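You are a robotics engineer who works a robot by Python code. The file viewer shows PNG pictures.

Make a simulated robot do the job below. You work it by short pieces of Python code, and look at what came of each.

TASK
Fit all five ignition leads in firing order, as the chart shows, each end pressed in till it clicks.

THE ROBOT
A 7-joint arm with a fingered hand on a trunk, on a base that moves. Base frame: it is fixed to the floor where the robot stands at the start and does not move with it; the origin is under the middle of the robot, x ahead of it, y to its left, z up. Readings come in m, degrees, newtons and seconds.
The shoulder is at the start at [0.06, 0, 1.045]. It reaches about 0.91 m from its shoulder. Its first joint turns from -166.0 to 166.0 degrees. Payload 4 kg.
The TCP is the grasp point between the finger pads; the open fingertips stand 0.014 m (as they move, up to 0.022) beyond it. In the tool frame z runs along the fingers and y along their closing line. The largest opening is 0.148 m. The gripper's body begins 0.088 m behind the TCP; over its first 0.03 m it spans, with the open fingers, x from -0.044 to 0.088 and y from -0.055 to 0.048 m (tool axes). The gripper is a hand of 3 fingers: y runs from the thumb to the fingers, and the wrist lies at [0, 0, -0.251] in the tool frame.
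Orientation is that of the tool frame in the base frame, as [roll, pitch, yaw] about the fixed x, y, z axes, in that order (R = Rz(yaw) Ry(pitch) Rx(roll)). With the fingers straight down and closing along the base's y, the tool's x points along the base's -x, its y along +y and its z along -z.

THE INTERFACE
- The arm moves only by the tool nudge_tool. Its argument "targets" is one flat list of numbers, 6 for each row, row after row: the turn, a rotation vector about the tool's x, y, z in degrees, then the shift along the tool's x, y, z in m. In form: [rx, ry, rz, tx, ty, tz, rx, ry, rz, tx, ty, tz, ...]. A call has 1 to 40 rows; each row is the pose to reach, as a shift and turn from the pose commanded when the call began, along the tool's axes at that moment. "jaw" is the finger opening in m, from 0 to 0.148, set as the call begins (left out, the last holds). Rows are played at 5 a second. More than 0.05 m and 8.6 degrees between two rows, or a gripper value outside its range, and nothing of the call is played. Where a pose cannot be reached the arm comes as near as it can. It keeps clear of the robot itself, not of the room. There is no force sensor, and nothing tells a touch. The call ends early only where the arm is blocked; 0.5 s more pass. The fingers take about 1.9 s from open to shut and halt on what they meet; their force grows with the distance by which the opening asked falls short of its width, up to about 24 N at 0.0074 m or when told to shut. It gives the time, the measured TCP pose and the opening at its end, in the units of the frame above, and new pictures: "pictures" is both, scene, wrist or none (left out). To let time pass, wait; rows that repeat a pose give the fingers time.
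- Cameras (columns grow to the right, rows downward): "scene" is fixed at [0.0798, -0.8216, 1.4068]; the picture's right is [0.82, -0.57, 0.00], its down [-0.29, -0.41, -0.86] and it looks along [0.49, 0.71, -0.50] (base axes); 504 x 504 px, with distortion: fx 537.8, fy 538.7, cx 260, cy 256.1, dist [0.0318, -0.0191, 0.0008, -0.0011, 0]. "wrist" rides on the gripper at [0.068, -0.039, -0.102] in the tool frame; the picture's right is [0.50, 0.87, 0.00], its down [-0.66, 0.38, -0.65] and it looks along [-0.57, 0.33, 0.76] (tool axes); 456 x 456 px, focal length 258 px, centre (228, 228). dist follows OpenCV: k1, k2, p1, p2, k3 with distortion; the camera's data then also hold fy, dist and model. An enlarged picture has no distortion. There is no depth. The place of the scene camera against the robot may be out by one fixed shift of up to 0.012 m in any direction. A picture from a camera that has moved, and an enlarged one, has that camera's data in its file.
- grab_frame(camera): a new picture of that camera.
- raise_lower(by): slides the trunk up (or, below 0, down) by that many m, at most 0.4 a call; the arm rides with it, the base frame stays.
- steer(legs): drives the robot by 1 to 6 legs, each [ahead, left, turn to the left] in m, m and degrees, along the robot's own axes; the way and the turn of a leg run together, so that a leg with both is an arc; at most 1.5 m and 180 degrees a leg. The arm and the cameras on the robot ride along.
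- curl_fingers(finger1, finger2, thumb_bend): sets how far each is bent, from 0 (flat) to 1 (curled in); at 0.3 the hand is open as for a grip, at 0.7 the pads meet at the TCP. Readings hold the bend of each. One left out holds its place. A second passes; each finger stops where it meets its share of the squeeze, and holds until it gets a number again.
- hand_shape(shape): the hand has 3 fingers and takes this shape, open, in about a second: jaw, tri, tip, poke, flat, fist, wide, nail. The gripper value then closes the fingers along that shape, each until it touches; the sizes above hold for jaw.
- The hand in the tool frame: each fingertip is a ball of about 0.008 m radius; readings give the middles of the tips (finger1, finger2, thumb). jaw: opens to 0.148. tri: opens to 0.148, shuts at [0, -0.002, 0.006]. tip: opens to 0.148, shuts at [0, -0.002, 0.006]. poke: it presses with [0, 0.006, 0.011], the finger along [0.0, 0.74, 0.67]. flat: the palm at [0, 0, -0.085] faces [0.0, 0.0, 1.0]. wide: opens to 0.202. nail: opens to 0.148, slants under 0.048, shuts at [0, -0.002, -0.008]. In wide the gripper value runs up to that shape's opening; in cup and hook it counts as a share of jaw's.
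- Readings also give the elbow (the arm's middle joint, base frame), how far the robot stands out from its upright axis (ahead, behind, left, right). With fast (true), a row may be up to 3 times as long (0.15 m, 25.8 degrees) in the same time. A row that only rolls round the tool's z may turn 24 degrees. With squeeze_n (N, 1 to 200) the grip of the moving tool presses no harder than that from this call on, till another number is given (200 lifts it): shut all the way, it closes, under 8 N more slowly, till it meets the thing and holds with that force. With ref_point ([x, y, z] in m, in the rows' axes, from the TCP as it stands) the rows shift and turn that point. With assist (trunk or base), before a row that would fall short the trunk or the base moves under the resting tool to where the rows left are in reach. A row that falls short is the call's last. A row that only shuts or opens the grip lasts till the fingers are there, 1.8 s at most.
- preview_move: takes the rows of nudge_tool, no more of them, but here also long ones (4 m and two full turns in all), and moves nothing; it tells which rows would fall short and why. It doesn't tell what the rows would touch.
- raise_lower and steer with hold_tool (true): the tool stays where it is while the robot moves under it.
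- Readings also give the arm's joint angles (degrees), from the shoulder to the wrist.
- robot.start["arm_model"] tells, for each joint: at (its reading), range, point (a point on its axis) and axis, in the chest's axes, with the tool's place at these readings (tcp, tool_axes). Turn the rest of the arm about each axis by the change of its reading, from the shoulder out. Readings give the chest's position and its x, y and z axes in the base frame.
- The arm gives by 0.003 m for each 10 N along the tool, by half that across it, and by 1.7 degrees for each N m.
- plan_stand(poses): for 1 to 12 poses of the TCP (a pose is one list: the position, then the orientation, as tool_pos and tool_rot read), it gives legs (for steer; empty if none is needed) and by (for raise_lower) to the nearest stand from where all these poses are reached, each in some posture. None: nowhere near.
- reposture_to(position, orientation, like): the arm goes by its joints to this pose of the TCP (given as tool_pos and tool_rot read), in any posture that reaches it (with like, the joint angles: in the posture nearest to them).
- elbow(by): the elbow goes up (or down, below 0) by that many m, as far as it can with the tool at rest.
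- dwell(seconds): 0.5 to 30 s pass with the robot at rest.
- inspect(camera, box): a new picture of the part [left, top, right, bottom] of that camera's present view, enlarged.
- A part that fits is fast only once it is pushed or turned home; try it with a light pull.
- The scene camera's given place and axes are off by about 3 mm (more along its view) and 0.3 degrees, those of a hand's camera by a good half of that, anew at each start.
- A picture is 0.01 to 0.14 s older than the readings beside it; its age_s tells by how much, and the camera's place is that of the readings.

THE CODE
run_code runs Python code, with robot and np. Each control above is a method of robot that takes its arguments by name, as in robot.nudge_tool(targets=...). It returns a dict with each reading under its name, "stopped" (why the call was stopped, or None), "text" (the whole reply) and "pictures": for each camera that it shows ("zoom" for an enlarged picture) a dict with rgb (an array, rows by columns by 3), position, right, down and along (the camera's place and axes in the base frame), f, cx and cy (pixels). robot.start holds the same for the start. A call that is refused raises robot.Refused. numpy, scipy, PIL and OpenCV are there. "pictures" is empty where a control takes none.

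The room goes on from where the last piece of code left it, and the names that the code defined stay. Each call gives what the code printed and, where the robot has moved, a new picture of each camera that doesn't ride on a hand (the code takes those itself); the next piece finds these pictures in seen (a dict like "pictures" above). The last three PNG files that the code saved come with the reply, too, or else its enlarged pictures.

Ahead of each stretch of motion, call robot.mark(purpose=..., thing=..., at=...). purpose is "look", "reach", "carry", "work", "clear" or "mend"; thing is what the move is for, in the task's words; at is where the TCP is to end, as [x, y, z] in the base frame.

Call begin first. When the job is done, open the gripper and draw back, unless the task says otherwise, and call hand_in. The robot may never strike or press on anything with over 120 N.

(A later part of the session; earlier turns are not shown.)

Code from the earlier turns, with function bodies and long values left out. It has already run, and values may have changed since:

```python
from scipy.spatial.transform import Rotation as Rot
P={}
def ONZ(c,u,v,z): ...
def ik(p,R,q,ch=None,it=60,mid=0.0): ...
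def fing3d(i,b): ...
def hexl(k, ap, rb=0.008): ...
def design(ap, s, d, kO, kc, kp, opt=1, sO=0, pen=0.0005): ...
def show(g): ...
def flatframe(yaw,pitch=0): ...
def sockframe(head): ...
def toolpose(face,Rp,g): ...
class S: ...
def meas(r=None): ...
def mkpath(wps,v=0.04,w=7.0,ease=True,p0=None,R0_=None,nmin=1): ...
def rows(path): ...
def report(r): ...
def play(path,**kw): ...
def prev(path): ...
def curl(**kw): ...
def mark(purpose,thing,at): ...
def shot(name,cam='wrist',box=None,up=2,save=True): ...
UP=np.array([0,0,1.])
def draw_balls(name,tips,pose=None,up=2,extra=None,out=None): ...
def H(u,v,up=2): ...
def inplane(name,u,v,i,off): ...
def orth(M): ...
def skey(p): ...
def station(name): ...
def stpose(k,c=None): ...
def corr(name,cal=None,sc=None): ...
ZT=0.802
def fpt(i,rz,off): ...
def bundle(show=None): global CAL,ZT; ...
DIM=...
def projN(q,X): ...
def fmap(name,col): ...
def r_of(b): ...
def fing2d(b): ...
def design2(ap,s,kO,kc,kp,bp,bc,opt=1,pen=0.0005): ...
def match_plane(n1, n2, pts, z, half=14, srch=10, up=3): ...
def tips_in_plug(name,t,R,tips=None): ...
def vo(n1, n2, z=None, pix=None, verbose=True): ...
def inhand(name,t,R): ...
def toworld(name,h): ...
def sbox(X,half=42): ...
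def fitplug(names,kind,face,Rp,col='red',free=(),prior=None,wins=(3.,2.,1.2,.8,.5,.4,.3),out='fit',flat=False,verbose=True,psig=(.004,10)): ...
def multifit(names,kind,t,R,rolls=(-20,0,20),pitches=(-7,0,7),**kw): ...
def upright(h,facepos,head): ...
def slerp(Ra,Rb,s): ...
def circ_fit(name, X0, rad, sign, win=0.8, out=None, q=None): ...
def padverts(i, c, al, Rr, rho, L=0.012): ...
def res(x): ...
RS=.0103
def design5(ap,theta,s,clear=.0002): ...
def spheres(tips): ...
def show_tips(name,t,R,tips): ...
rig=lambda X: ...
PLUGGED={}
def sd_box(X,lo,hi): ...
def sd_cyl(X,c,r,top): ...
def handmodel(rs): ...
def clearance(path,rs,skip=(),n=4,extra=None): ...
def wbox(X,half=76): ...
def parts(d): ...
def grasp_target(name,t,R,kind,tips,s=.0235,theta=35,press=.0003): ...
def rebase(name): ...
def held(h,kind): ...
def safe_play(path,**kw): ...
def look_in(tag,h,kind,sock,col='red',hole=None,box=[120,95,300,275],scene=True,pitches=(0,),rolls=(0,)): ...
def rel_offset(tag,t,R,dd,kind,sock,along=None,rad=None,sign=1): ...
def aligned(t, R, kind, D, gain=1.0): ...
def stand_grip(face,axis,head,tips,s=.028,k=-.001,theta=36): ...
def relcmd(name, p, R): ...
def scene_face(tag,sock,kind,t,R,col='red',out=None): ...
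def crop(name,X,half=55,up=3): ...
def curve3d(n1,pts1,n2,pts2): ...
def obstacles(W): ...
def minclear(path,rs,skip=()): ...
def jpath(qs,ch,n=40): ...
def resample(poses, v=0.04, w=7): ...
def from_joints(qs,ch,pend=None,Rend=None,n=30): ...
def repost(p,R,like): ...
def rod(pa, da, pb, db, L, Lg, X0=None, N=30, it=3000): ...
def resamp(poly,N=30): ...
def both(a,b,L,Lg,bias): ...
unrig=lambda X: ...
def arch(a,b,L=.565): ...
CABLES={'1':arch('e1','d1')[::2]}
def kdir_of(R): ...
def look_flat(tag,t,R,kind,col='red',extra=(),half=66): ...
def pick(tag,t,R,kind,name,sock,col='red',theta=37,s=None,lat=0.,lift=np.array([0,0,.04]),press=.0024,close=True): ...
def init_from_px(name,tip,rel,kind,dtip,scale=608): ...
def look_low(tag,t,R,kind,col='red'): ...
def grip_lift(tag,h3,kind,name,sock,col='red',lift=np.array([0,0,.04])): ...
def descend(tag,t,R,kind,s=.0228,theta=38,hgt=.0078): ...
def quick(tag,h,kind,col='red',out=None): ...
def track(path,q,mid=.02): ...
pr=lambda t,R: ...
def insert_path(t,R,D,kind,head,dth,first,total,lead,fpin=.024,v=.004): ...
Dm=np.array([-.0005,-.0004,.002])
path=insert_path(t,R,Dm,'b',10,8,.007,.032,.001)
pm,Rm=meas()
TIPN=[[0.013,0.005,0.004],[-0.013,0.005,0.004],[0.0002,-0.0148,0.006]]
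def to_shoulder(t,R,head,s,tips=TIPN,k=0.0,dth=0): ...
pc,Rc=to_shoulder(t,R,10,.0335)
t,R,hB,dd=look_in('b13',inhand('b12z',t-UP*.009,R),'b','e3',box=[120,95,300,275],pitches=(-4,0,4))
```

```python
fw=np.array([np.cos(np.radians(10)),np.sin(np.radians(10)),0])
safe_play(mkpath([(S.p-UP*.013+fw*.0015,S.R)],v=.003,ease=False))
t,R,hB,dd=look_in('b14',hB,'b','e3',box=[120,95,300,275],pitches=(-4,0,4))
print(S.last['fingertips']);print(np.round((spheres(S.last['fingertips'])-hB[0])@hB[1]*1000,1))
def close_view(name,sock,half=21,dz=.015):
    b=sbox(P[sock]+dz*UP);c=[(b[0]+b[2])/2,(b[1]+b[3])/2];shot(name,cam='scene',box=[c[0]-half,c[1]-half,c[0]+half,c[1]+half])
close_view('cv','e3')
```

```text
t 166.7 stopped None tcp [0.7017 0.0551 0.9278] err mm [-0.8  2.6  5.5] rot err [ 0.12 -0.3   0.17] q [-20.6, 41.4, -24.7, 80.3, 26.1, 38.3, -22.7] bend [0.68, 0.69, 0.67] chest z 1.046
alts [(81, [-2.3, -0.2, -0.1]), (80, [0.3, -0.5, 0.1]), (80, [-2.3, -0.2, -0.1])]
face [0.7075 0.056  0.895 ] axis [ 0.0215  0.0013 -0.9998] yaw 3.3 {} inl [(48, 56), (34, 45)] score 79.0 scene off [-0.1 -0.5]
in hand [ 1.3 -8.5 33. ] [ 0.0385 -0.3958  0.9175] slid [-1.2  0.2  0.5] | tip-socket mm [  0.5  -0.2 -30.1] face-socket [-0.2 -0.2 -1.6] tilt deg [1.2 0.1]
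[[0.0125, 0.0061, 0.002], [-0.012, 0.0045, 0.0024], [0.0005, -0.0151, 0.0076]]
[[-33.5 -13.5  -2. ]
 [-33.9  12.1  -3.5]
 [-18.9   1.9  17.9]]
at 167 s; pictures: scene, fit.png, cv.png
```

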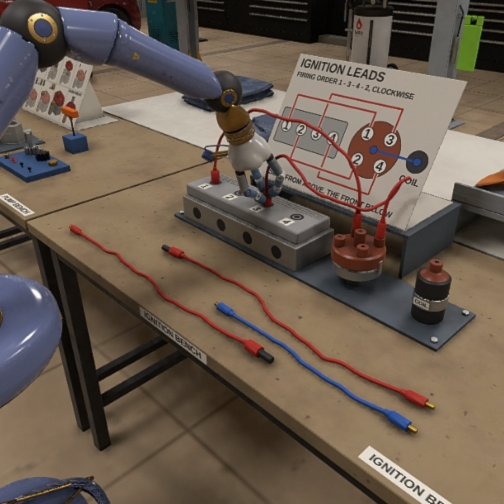

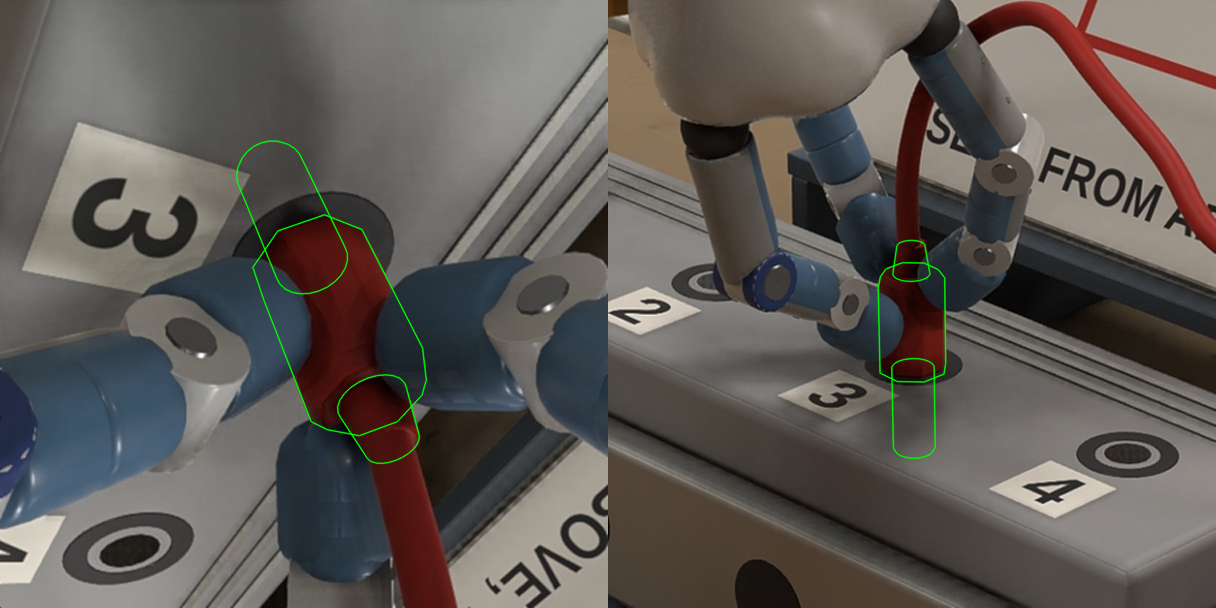

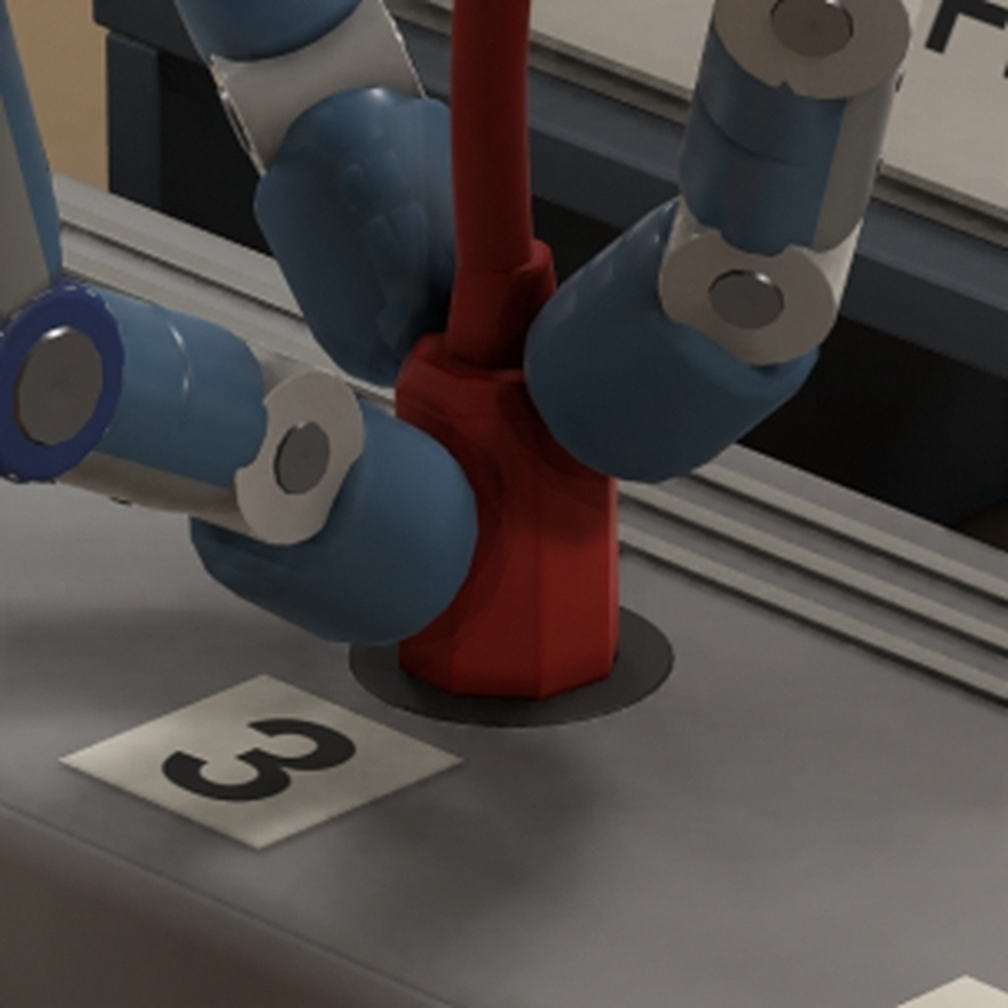

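```python
mark('work','lead 3, black boot: light pull',S.p+UP*.01)
safe_play(mkpath([(S.p+UP*.0095-fw*.0015,S.R)],v=.005,ease=False))
t2,R2=scene_face('b15s','e3','b',t,R);print(S.last['fingertips'])
close_view('cv','e3')
shot('sbl',cam='scene',box=[200,285,255,340])
shot('sd',cam='scene',box=[300,150,440,290])
```

```text
t 167.6 stopped None tcp [0.702  0.0541 0.9318] err mm [1.  1.8 0. ] rot err [ 0.07 -0.    0.26] q [-20.7, 41.0, -24.9, 80.2, 25.7, 39.1, -22.4] bend [0.68, 0.69, 0.67] chest z 1.0448
b15s scene face height mm 0.08 score 38
[[0.0138, 0.0065, 0.0029], [-0.0128, 0.0048, 0.0029], [0.0002, -0.0156, 0.0067]]
at 168 s; pictures: scene, cv.png, sbl.png, sd.png
```

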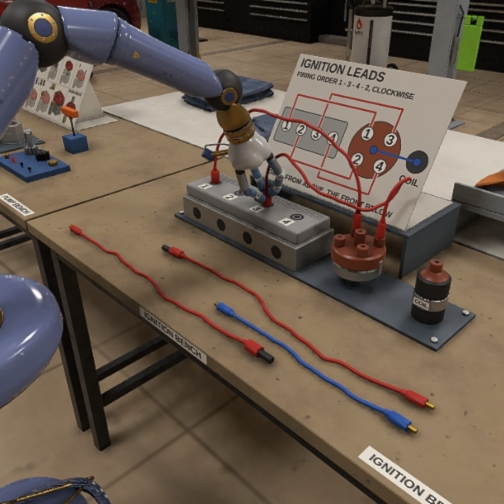

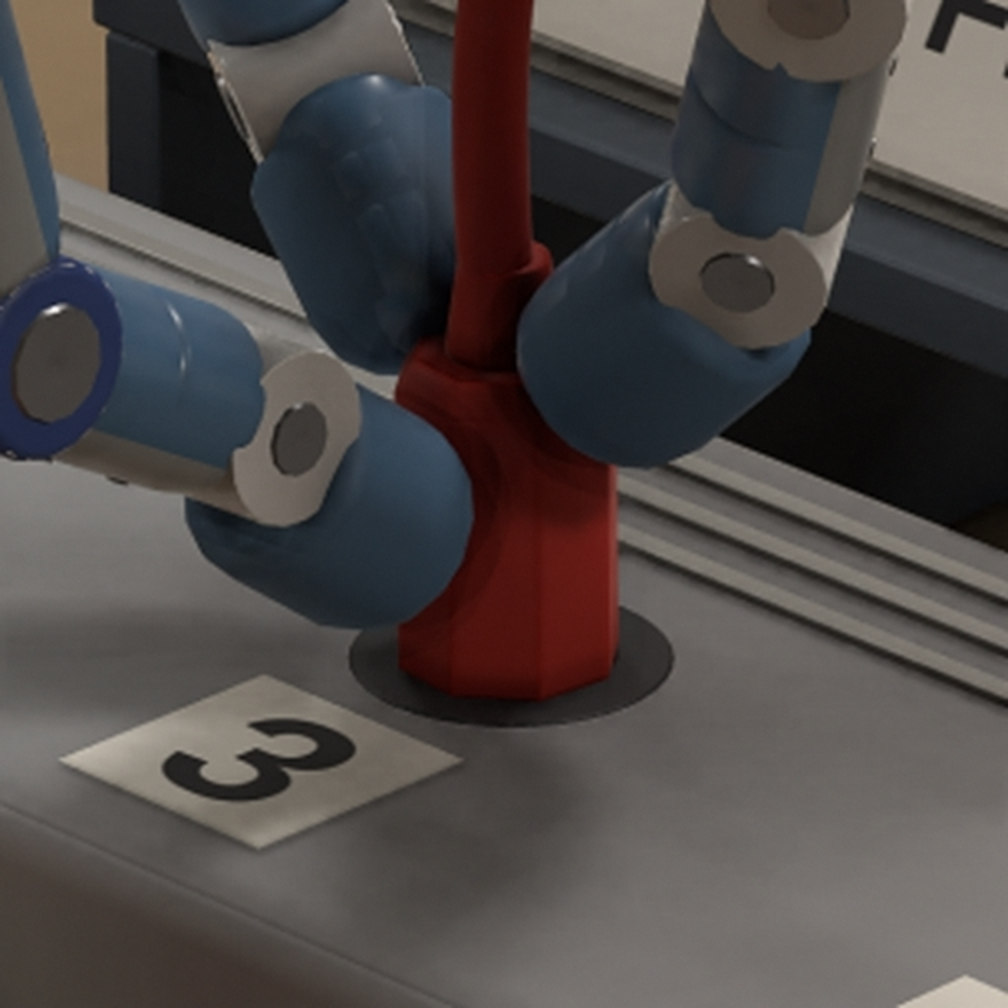

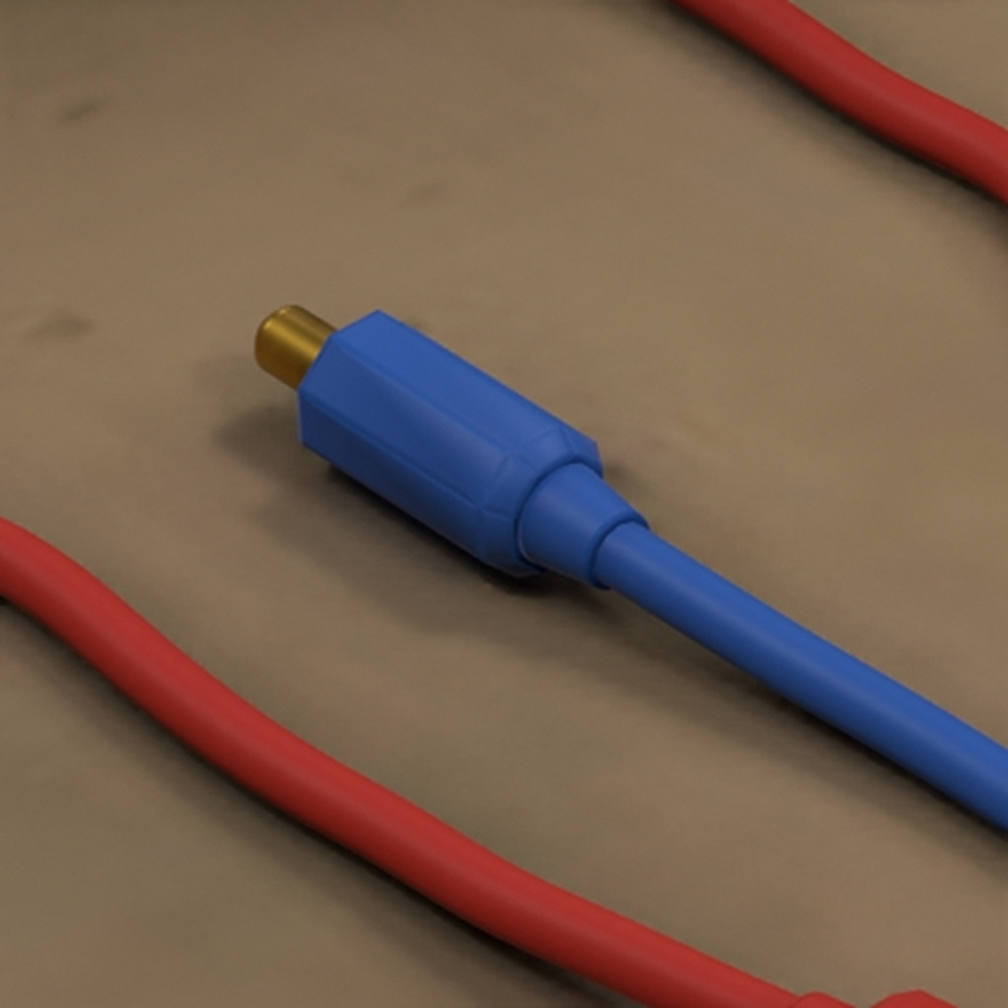

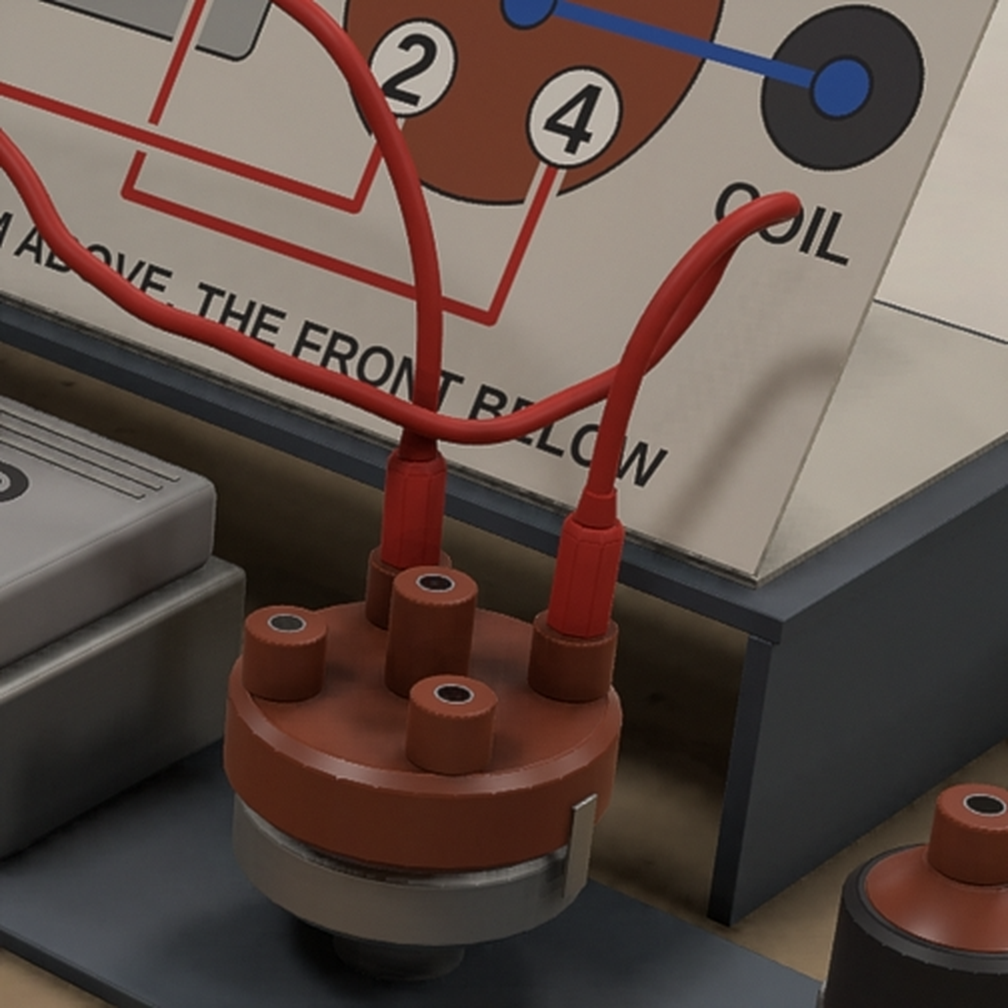

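```python
zg=ZT+DIM['g']['ap']
a=ONZ('sbl',*H(275,335),zg);b=ONZ('sbl',*H(622,553),zg);print(a,b,np.linalg.norm(a-b))
yaw=np.degrees(np.arctan2(*(a-b)[[1,0]]));Rf=flatframe(yaw);t0=a-Rf[:,0]*DIM['g']['Lp']
pr=lambda t,R:[((t+R@[-.012,0,0])[2]-zg)/.0004,R[2,0]/np.radians(1.5)]
tL,RL,ddL=multifit(['sbl'],'g',t0,Rf,rolls=(-15,0,15),pitches=(0,),prior=pr,psig=(.006,10),col='blue')
for u,v in [(10,545),(300,790),(700,990),(720,20),(1000,180)]: print((ONZ('sbl',*H(u,v),ZT+.0035)-tL)@RL*1000)
```

```text
[ 0.4823 -0.0917  0.8082] [ 0.4915 -0.1439  0.8082] 0.052986157872339984
alts [(105, [0.4, 0.1, -0.5]), (105, [0.4, 0.1, -0.5]), (97, [6.2, 0.5, -0.4])]
face [ 0.4847 -0.1039  0.8081] axis [-0.1647  0.9863 -0.0024] yaw 99.5 {} inl [(105, 120)] score 104.7 scene off [0. 0.]
[ 8.1113 38.9126 -4.5262]
[-42.7554  43.8089  -4.6814]
[-92.5269  36.5853  -4.7489]
[ 28.6464 -76.0672  -3.6704]
[-14.9351 -76.5537  -3.7705]
at 168 s; pictures: fit.png
```

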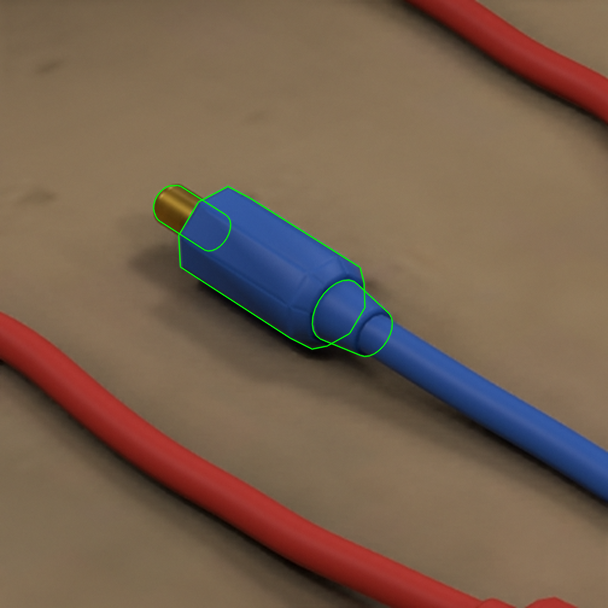

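```python
PLUGGED['e3']='b'
CABLES['A']=np.array([ONZ('sbl',*H(u,v),ZT+.0035) for u,v in [(10,545),(300,790),(700,990)]])
TIPP=[[.0178,.0102,.006],[-.0178,.0102,.006],[0,-.012,.006]]
pg,Rg=grasp_target(None,tL,RL,'g',TIPP,s=.0235,theta=41,press=RS-.0085)
clearance([(pg,Rg)],[.0205,.0205,.012],n=4)
qn=np.array(S.last['joint angles'])
bk=-fw
wps=[(S.p+bk*.012+UP*.008,S.R),(S.p+bk*.06+UP*.04,S.R),(np.array([.54,-.04,.95]),slerp(S.R,Rg,.6)),(pg+UP*.06,slerp(S.R,Rg,.97)),(pg+UP*.03,Rg)]
path=mkpath(wps,v=.035,w=8)
print(len(path),robot.preview_move(targets=rows(path))['text'][:200]);print(np.round(track(path,qn)[::3]))
clearance(path,[.0205,.0205,.012],n=5)
mark('clear','lead 3, black boot',wps[1][0])
curl(finger1=.638,finger2=.638,thumb_bend=.668)
mark('reach','blue coil lead, left end',pg)
safe_play(path)
print(S.last['fingertips'])
tL,RL=look_flat('c1',tL,RL,'g',col='blue')
```

```text
clearance [('bench', np.float64(-1.2), 'f1.0', 0), ('cable A', np.float64(4.2), 'f2.0', 0), ('cap', np.float64(108.2), 'camera', 0), ('d2', np.float64(114.1), 'camera', 0)]
19 every row is in reach
fingertips at the last pose, as now bent (base frame): [[0.501, -0.124, 0.845], [0.477, -0.127, 0.846], [0.486, -0.109, 0.859]]
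[[-21.  38. -25.  84.  25.  39. -23.   0.]
 [-24.  28. -29.  93.  24.  45. -17.   0.]
 [-18.  30. -31.  90.  29.  60.  -7.   0.]
 [-10.  35. -31.  86.  35.  74.   2.   0.]
 [  2.  40. -29.  84.  40.  85.  10.   0.]
 [ 16.  49. -25.  81.  44.  93.  18.   0.]
 [ 23.  56. -18.  79.  45.  92.  24.   0.]]
clearance [('plug e3', np.float64(-0.4), 'f1.0', 0), ('lead e3', np.float64(1.9), 'f1.0', 0), ('cover', np.float64(22.9), 'f3.0', 0), ('cable A', np.float64(28.6), 'f2.0', 18), ('bench', np.float64(28.8), 'f1.0', 18)]
t 168.7 stopped None tcp [0.7003 0.0554 0.9333] err mm [-0.7  3.1  1.5] rot err [ 0.07 -0.    0.26] q [-20.7, 40.8, -24.9, 80.3, 25.7, 39.1, -22.4] bend [0.63, 0.63, 0.66] chest z 1.0452
tips [[0.0179, 0.0112, 0.0057], [-0.0186, 0.0112, 0.0063], [-0.0006, -0.0164, 0.0061]] opening 0.0175
t 173.0 stopped None tcp [ 0.4898 -0.1248  0.8514] err mm [ 1.6  0.4 -0.3] rot err [0.15 0.33 0.02] q [15.3, 59.2, -31.1, 78.2, 53.2, 98.0, 20.0] bend [0.63, 0.63, 0.66] chest z 1.045
[[0.0183, 0.0102, 0.0063], [-0.0186, 0.0112, 0.0063], [-0.0006, -0.0164, 0.0061]]
alts [(85, [-0.1, -0.0, -0.1]), (85, [0.1, 0.0, -0.1]), (85, [-0.1, 0.0, -0.1])]
face [ 0.4838 -0.1043  0.8085] axis [-0.1642  0.9864 -0.0041] yaw 99.4 {} inl [(84, 100)] score 84.9 scene off [0. 0.]
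roll 0.3
pad centres in plug frame mm [[-22.6, -21.9, 30.2], [-22.9, 17.7, 30.1], [-3.1, -2.5, 53.2]]
at 173 s; pictures: scene, fit.png
```

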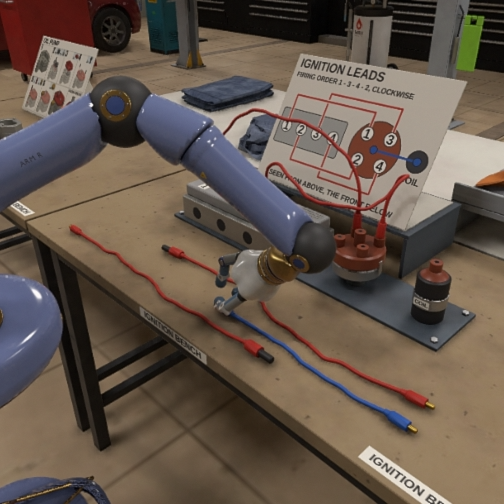

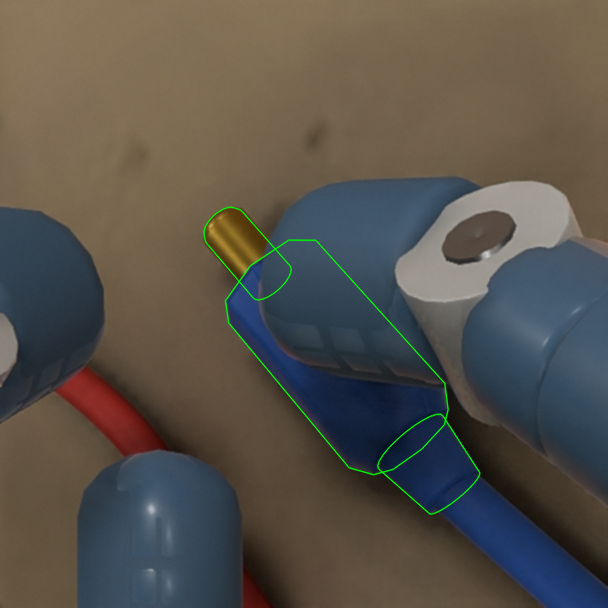

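```python
descend('c1',tL,RL,'g',s=.0245,theta=41,hgt=.0082)
tL,RL,hL,T=look_low('c2',tL,RL,'g',col='blue');print(S.last['fingertips'])
```

```text
t 174.7 stopped None tcp [ 0.4866 -0.1261  0.821 ] err mm [ 0.2  1.1 -0.6] rot err [-0.1   0.02  0.09] q [16.1, 61.9, -30.1, 78.6, 53.7, 95.1, 17.6] bend [0.63, 0.63, 0.66] chest z 1.045
alts [(94, [-0.8, -0.1, 0.1]), (86, [21.9, 2.6, 0.5]), (79, [-15.5, 5.2, 3.8])]
face [ 0.4835 -0.1046  0.8078] axis [-0.1658  0.9861 -0.0027] yaw 99.5 {} inl [(96, 112)] score 94.4 scene off [0. 0.]
pad centres in plug frame mm [[-24.1, -18.3, -0.0], [-24.4, 21.3, -0.1], [-4.5, 1.0, 22.9]]
pad heights over bench [7.7394 7.2941] plug centre 7.539757204634068 roll -0.6
[[0.0183, 0.0102, 0.0063], [-0.0186, 0.0112, 0.0063], [-0.0006, -0.0164, 0.0061]]
at 175 s; pictures: scene, fit.png
```

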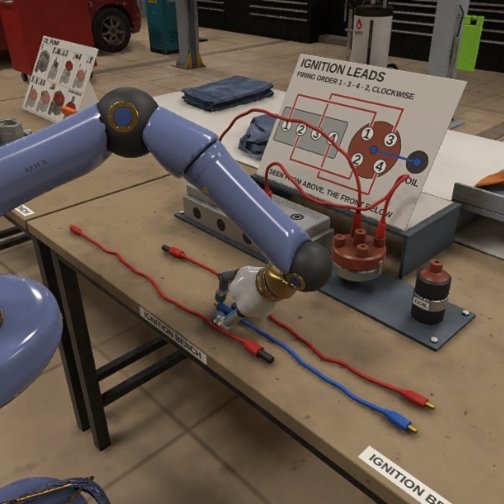

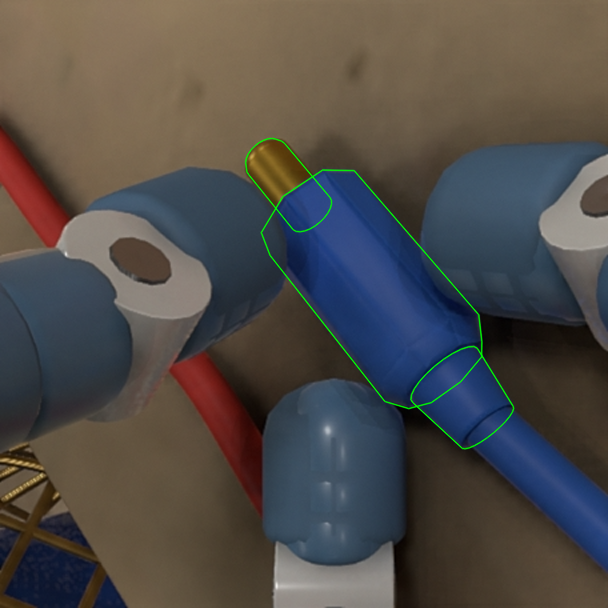

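```python
curl(finger1=.9,finger2=.9,thumb_bend=.682)
hL,T,sc=quick('c3z',hL,'g',col='blue',out='fit')
HEAD=8
p1,R1=upright(hL,P['dc']+UP*(.0133+.008),HEAD);print(p1)
qn=np.array(S.last['joint angles'])
def blue_wps(p1,R1): return [(np.array([.53,-.145,.93]),slerp(S.R,R1,.3)),(np.array([.63,-.195,1.0]),slerp(S.R,R1,.8)),(p1+np.array([-.035,-.006,.018]),R1),(p1,R1)]
path=mkpath([(S.p+UP*.035,S.R)]+blue_wps(p1,R1),v=.03,w=7)
print(len(path),robot.preview_move(targets=rows(path))['text'][:300]);print(np.round(track(path,qn)[::3]))
clearance(path[2:],[.015,.015,.013],extra=held(hL,'g'),n=6)
```

```text
t 175.9 stopped None tcp [ 0.4865 -0.126   0.821 ] err mm [ 0.1  1.2 -0.6] rot err [-0.1   0.02  0.09] q [16.1, 61.9, -30.1, 78.7, 53.7, 95.1, 17.6] bend [0.68, 0.68, 0.69] chest z 1.045
tips [[0.0128, 0.0048, 0.0034], [-0.0138, 0.0053, 0.0036], [0.0006, -0.0106, 0.0074]] opening 0.0064
c3z score 66 pads [[-24.9, -12.8, -0.7], [-24.9, 14.0, 2.0], [-9.3, -1.8, 14.9]] theta 36.8 yaw -0.3
[ 0.7402 -0.1911  0.9679]
21 every row is in reach
fingertips at the last pose, as now bent (base frame): [[0.744, -0.176, 0.968], [0.748, -0.202, 0.968], [0.736, -0.19, 0.955]]
[[ 17.  59. -28.  79.  52.  95.  19.   0.]
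 [ 17.  48. -24.  80.  43.  90.  15.   0.]
 [ 16.  42. -21.  78.  36.  83.   6.   0.]
 [ 15.  37. -19.  77.  32.  75.  -5.   0.]
 [ 16.  34. -17.  78.  30.  65. -19.   0.]
 [ 17.  33. -12.  80.  31.  51. -36.   0.]
 [ 20.  39.  -5.  75.  36.  38. -54.   0.]]
clearance [('dc', np.float64(8.0), 'held', 18), ('lead d1', np.float64(13.4), 'f1.0', 18), ('lead d3', np.float64(14.4), 'f2.0', 18), ('cable 1', np.float64(15.3), 'f1.0', 18), ('plug d1', np.float64(20.4), 'f1.0', 18), ('plug d3', np.float64(20.8), 'f2.0', 18)]
at 176 s; pictures: scene, fit.png
```

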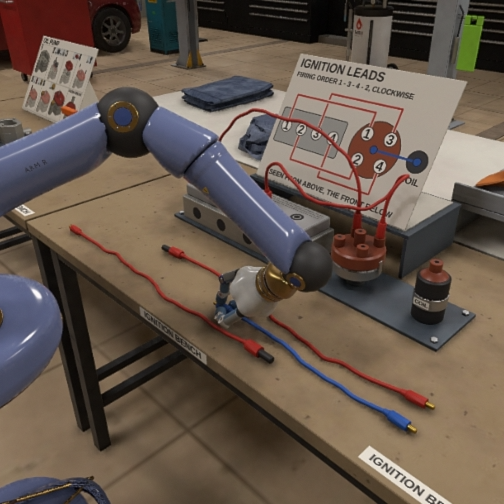

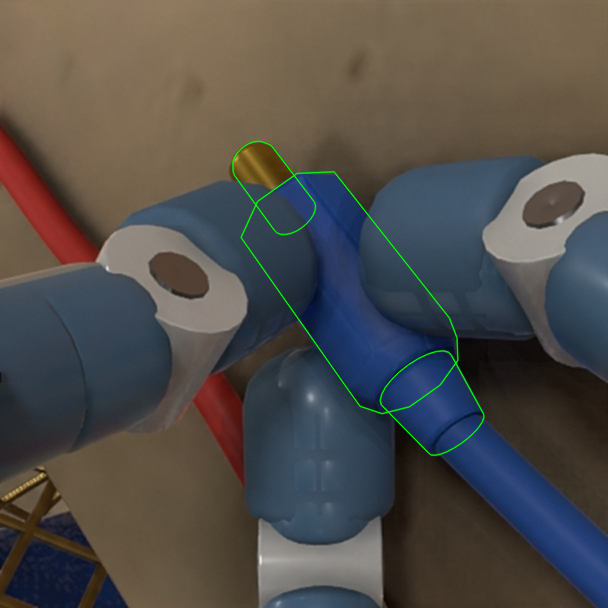

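```python
mark('carry','blue coil lead, left end, to the distributor centre',p1)
safe_play(path[:3])
hL2,T2,sc=quick('c4z',hL,'g',col='blue',out='fit')
if sc>40 and abs(T2[:2,2].mean())<3 and T2[:2,0].mean()>-26.3:
    hL=hL2;p1,R1=upright(hL,P['dc']+UP*(.0133+.008),HEAD)
    safe_play(mkpath(blue_wps(p1,R1),v=.03,w=7))
    t,R,hL,dd=look_in('c5',hL,'g','dc',col='blue',box=[140,115,292,267])
    D=rel_offset('c5',t,R,dd,'g','dc')
    print(S.last['fingertips']);print(np.round((spheres(S.last['fingertips'])-hL[0])@hL[1]*1000,1))
shot('sc',cam='scene')
```

```text
t 177.0 stopped None tcp [ 0.4903 -0.1289  0.8804] err mm [-0.8  0.1 -0.7] rot err [0.4  0.08 0.3 ] q [12.8, 53.5, -33.0, 80.7, 50.2, 95.8, 14.2] bend [0.68, 0.68, 0.69] chest z 1.0448
c4z score 71 pads [[-24.8, -13.6, 1.5], [-25.6, 13.3, 2.1], [-10.2, -1.0, 17.5]] theta 37.2 yaw 1.4
t 183.2 stopped None tcp [ 0.7425 -0.1893  0.9708] err mm [3.6 1.7 2.6] rot err [0.19 0.08 0.24] q [10.2, 45.4, -20.5, 69.0, 49.6, 43.2, -61.5] bend [0.73, 0.72, 0.68] chest z 1.0452
face [ 0.7542 -0.1899  0.943 ] axis [-0.0378 -0.0977 -0.9945] yaw -111.1 {} inl [(14, 19), (18, 21)] score 30.5 scene off [0. 0.]
in hand [-1.7 -7.2 29.8] [-0.0694 -0.6439  0.762 ] slid [ 3.9  2.  -1.4] | tip-socket mm [ 4.1 -1.5  7. ] face-socket [ 4.6 -0.2 20.2] tilt deg [-2.2 -5.6]
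c5z socket [ 1.3 -0.4  0. ] 0.00426 90
c5s socket [0.  0.1 0. ] 0.00404 91
relative mm [ 3.92 -1.53  6.57] resid [0.6]
[[0.0062, 0.0001, -0.0027], [-0.0051, 0.0051, 0.0001], [-0.0003, -0.0123, 0.0058]]
[[-31.4  -6.5  11.7]
 [-28.8   6.8  10.4]
 [-12.7  -2.4  20.5]]
at 183 s; pictures: scene, fit.png, sc.png
```

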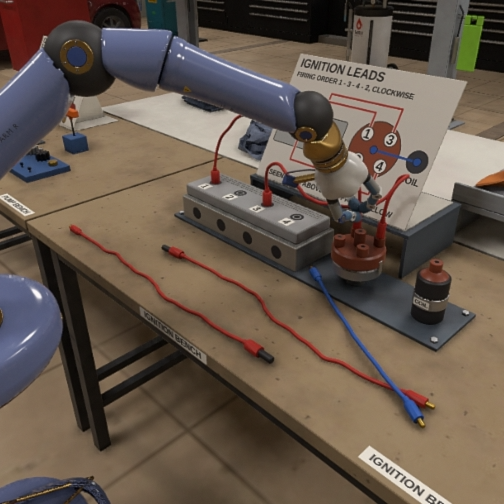

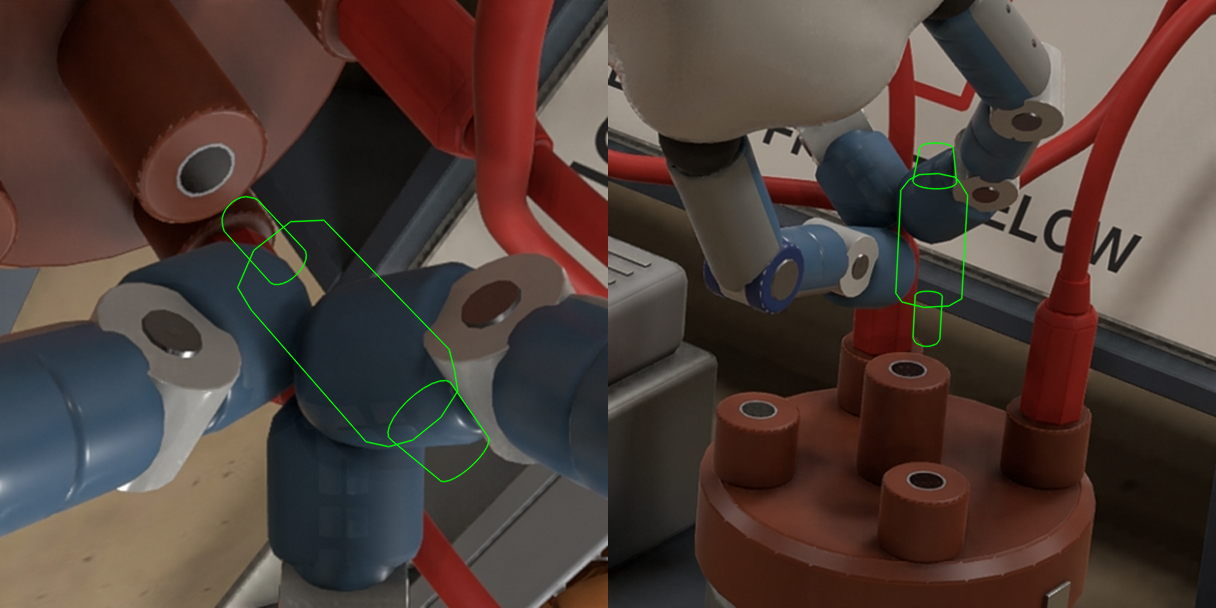

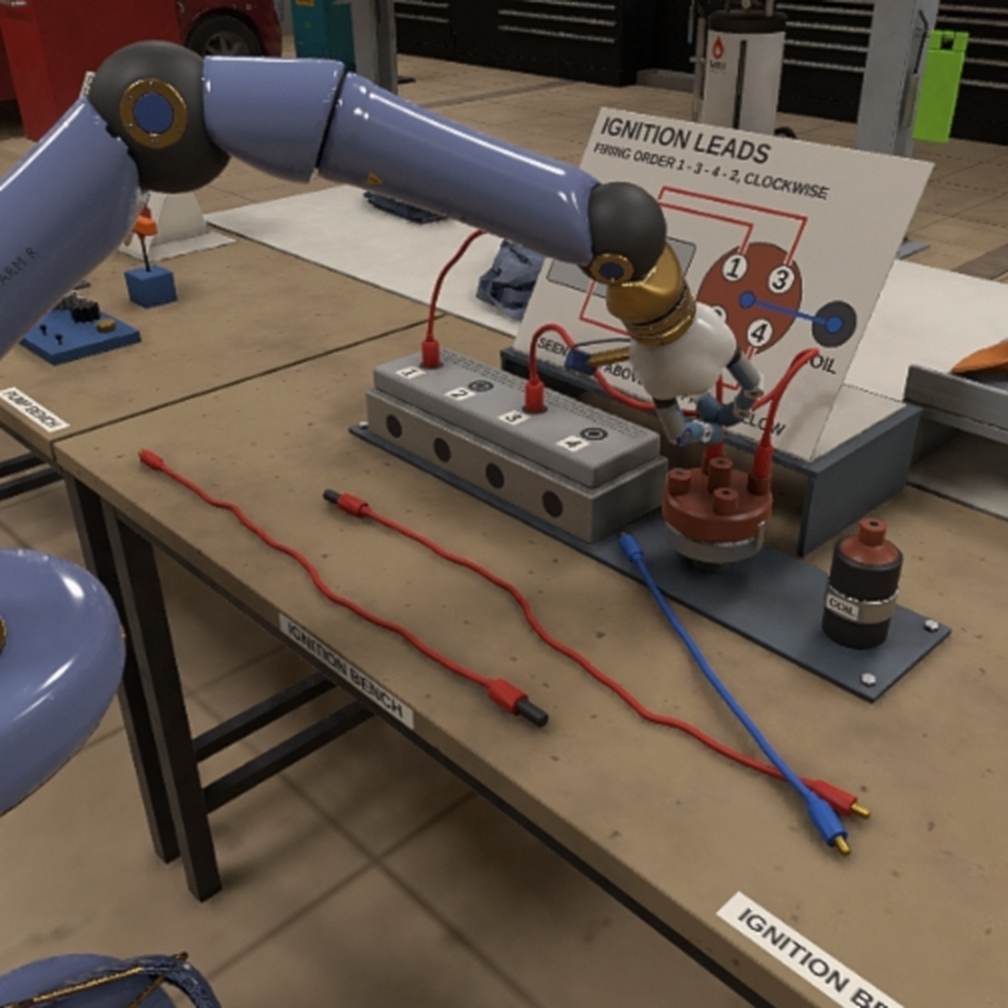

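```python
shot('sbl',cam='scene',box=[285,240,355,310])
shot('sbr',cam='scene',box=[380,370,445,435])
shot('w',cam='wrist')
```

```text
at 183 s; pictures: sbl.png, sbr.png, w.png
```

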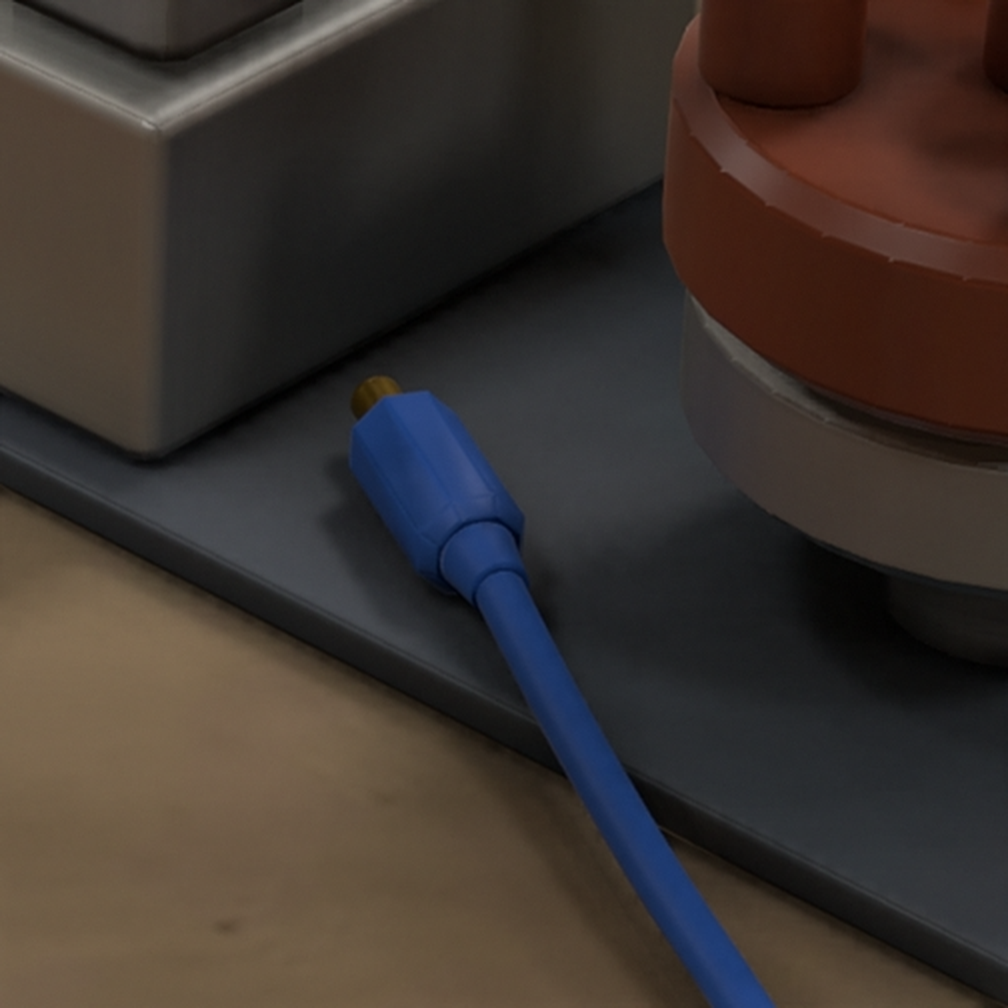

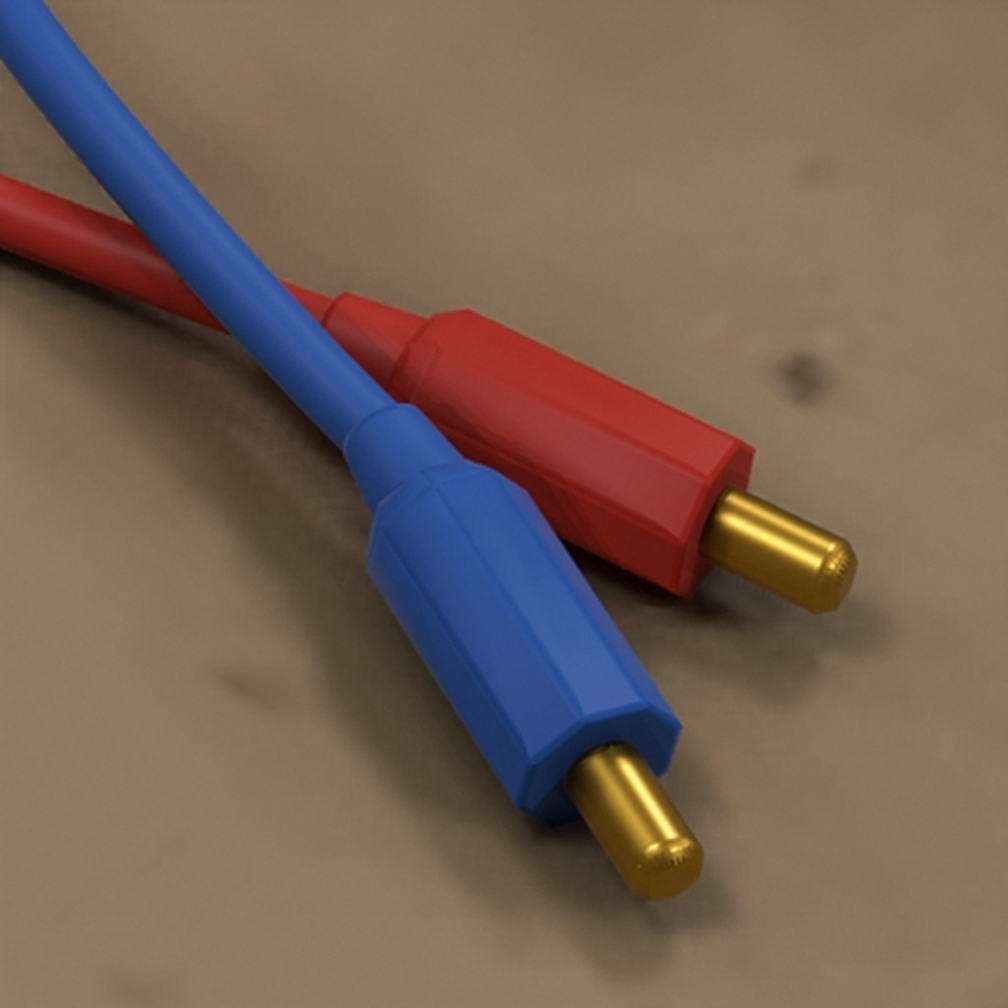

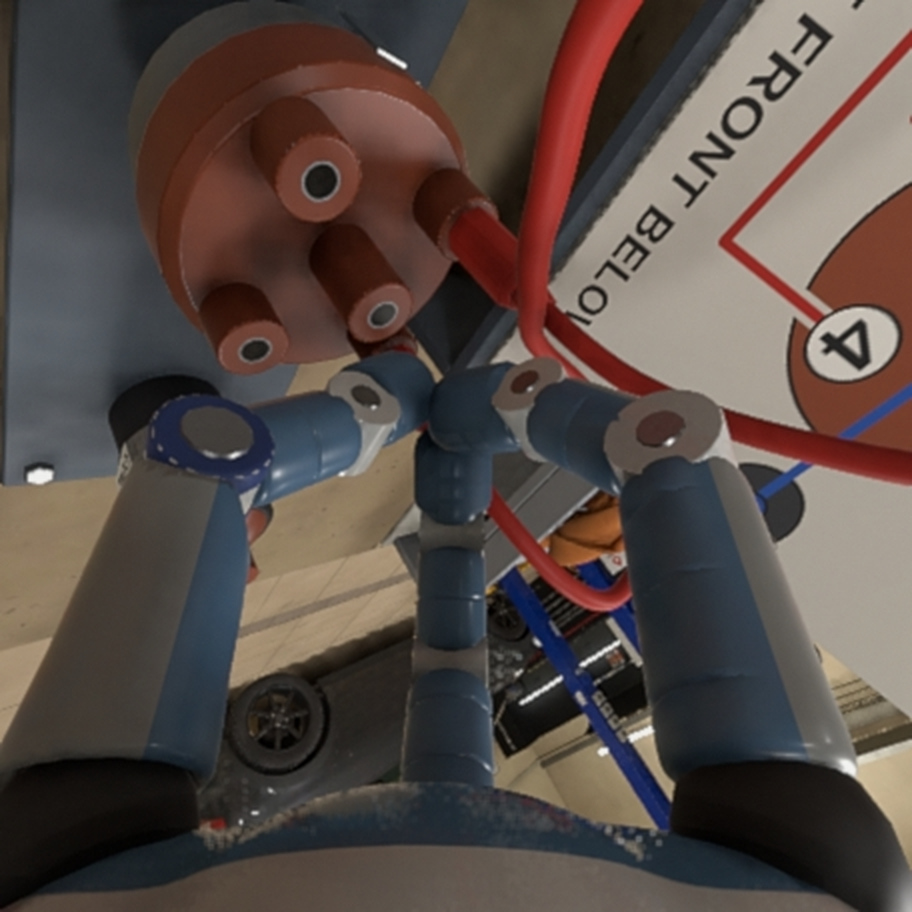

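```python
zp=.808+DIM['g']['ap']
a=ONZ('sbl',*H(372,392),zp);b=ONZ('sbl',*H(500,588),zp);print(a,b,np.linalg.norm(a-b))
yaw=np.degrees(np.arctan2(*(a-b)[[1,0]]));Rf=flatframe(yaw);t0=a-Rf[:,0]*DIM['g']['Lp']
pr=lambda t,R:[((t+R@[-.012,0,0])[2]-zp)/.0004,R[2,0]/np.radians(1.5)]
tL,RL,ddL=multifit(['sbl'],'g',t0,Rf,rolls=(-15,0,15),pitches=(0,),prior=pr,psig=(.006,10),col='blue',out='f1')
print('rig',rig(tL))
a=ONZ('sbr',*H(670,870),zg);b=ONZ('sbr',*H(380,425),zg+.003);print(a,b,np.linalg.norm(a-b))
yaw=np.degrees(np.arctan2(*(a-b)[[1,0]]));Rf=flatframe(yaw);t0=a-Rf[:,0]*DIM['g']['Lp']
pr=lambda t,R:[(t[2]-zg)/.0004,R[2,0]/np.radians(8)]
tR,RR,ddR=multifit(['sbr'],'g',t0,Rf,rolls=(-15,0,15),pitches=(0,6),prior=pr,psig=(.006,10),col='blue',out='f2')
for th in (35,41,50,60):
    pg,Rg=grasp_target(None,tL,RL,'g',TIPP,s=.0225,theta=th,press=RS-.0085);pg=pg+UP*(.808-ZT)
    print(th,pg);clearance([(pg,Rg)],[.0195,.0195,.015],n=6)
for u,v in [(150,462),(660,182)]: print(rig(ONZ('sbl',*H(u,v),.808)))
```

```text
[ 0.7043 -0.1046  0.8159] [ 0.6859 -0.1548  0.8159] 0.05342363382875677
alts [(86, [2.7, -0.1, 0.1]), (86, [2.9, 0.0, 0.0]), (71, [-19.2, 0.6, 0.0])]
face [ 0.6996 -0.117   0.8158] axis [0.3431 0.9393 0.0015] yaw 69.9 {} inl [(92, 94)] score 86.2 scene off [0. 0.]
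rig [-0.0389 -0.0805  0.8158]
[ 0.5707 -0.5156  0.8082] [ 0.5885 -0.4643  0.8112] 0.05429949597231894
alts [(116, [-0.8, 5.2, 1.1]), (116, [-0.8, 5.2, 1.1]), (108, [16.8, 5.2, 0.2]), (108, [16.8, 5.2, 0.2]), (107, [-28.2, 4.7, 2.2])]
face [ 0.5751 -0.5036  0.808 ] axis [-0.308  -0.947  -0.0912] yaw -108.0 {} inl [(120, 133)] score 116.7 scene off [0. 0.]
35 [ 0.6921 -0.1376  0.8295]
clearance [('cap', np.float64(-28.9), 'f1.2', 0), ('d2', np.float64(-15.7), 'f1.1', 0), ('d4', np.float64(-7.5), 'camera', 0), ('plate', np.float64(-0.8), 'f1.0', 0), ('dc', np.float64(1.3), 'camera', 0), ('bench', np.float64(6.9), 'f1.0', 0)]
41 [ 0.6926 -0.1363  0.8294]
clearance [('cap', np.float64(-29.8), 'f1.2', 0), ('d2', np.float64(-16.4), 'f1.1', 0), ('dc', np.float64(-7.2), 'camera', 0), ('plate', np.float64(-0.9), 'f1.0', 0), ('d4', np.float64(-0.7), 'camera', 0), ('plug d3', np.float64(5.9), 'camera', 0)]
50 [ 0.6932 -0.1344  0.8289]
clearance [('cap', np.float64(-31.3), 'f1.2', 0), ('d2', np.float64(-17.6), 'f1.1', 0), ('dc', np.float64(-6.5), 'camera', 0), ('plate', np.float64(-1.0), 'f1.0', 0), ('d4', np.float64(1.6), 'palm', 0), ('plug d3', np.float64(3.4), 'camera', 0)]
60 [ 0.694  -0.1325  0.8281]
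clearance [('cap', np.float64(-32.8), 'f1.2', 0), ('d2', np.float64(-18.0), 'f1.1', 0), ('plug d1', np.float64(-10.1), 'camera', 0), ('lead d1', np.float64(-6.9), 'camera', 0), ('cable 1', np.float64(-4.5), 'camera', 0), ('dc', np.float64(-1.8), 'camera', 0)]
[-0.0592 -0.051   0.808 ]
[ 0.0551 -0.0519  0.808 ]
at 183 s; pictures: f1.png, f2.png
```

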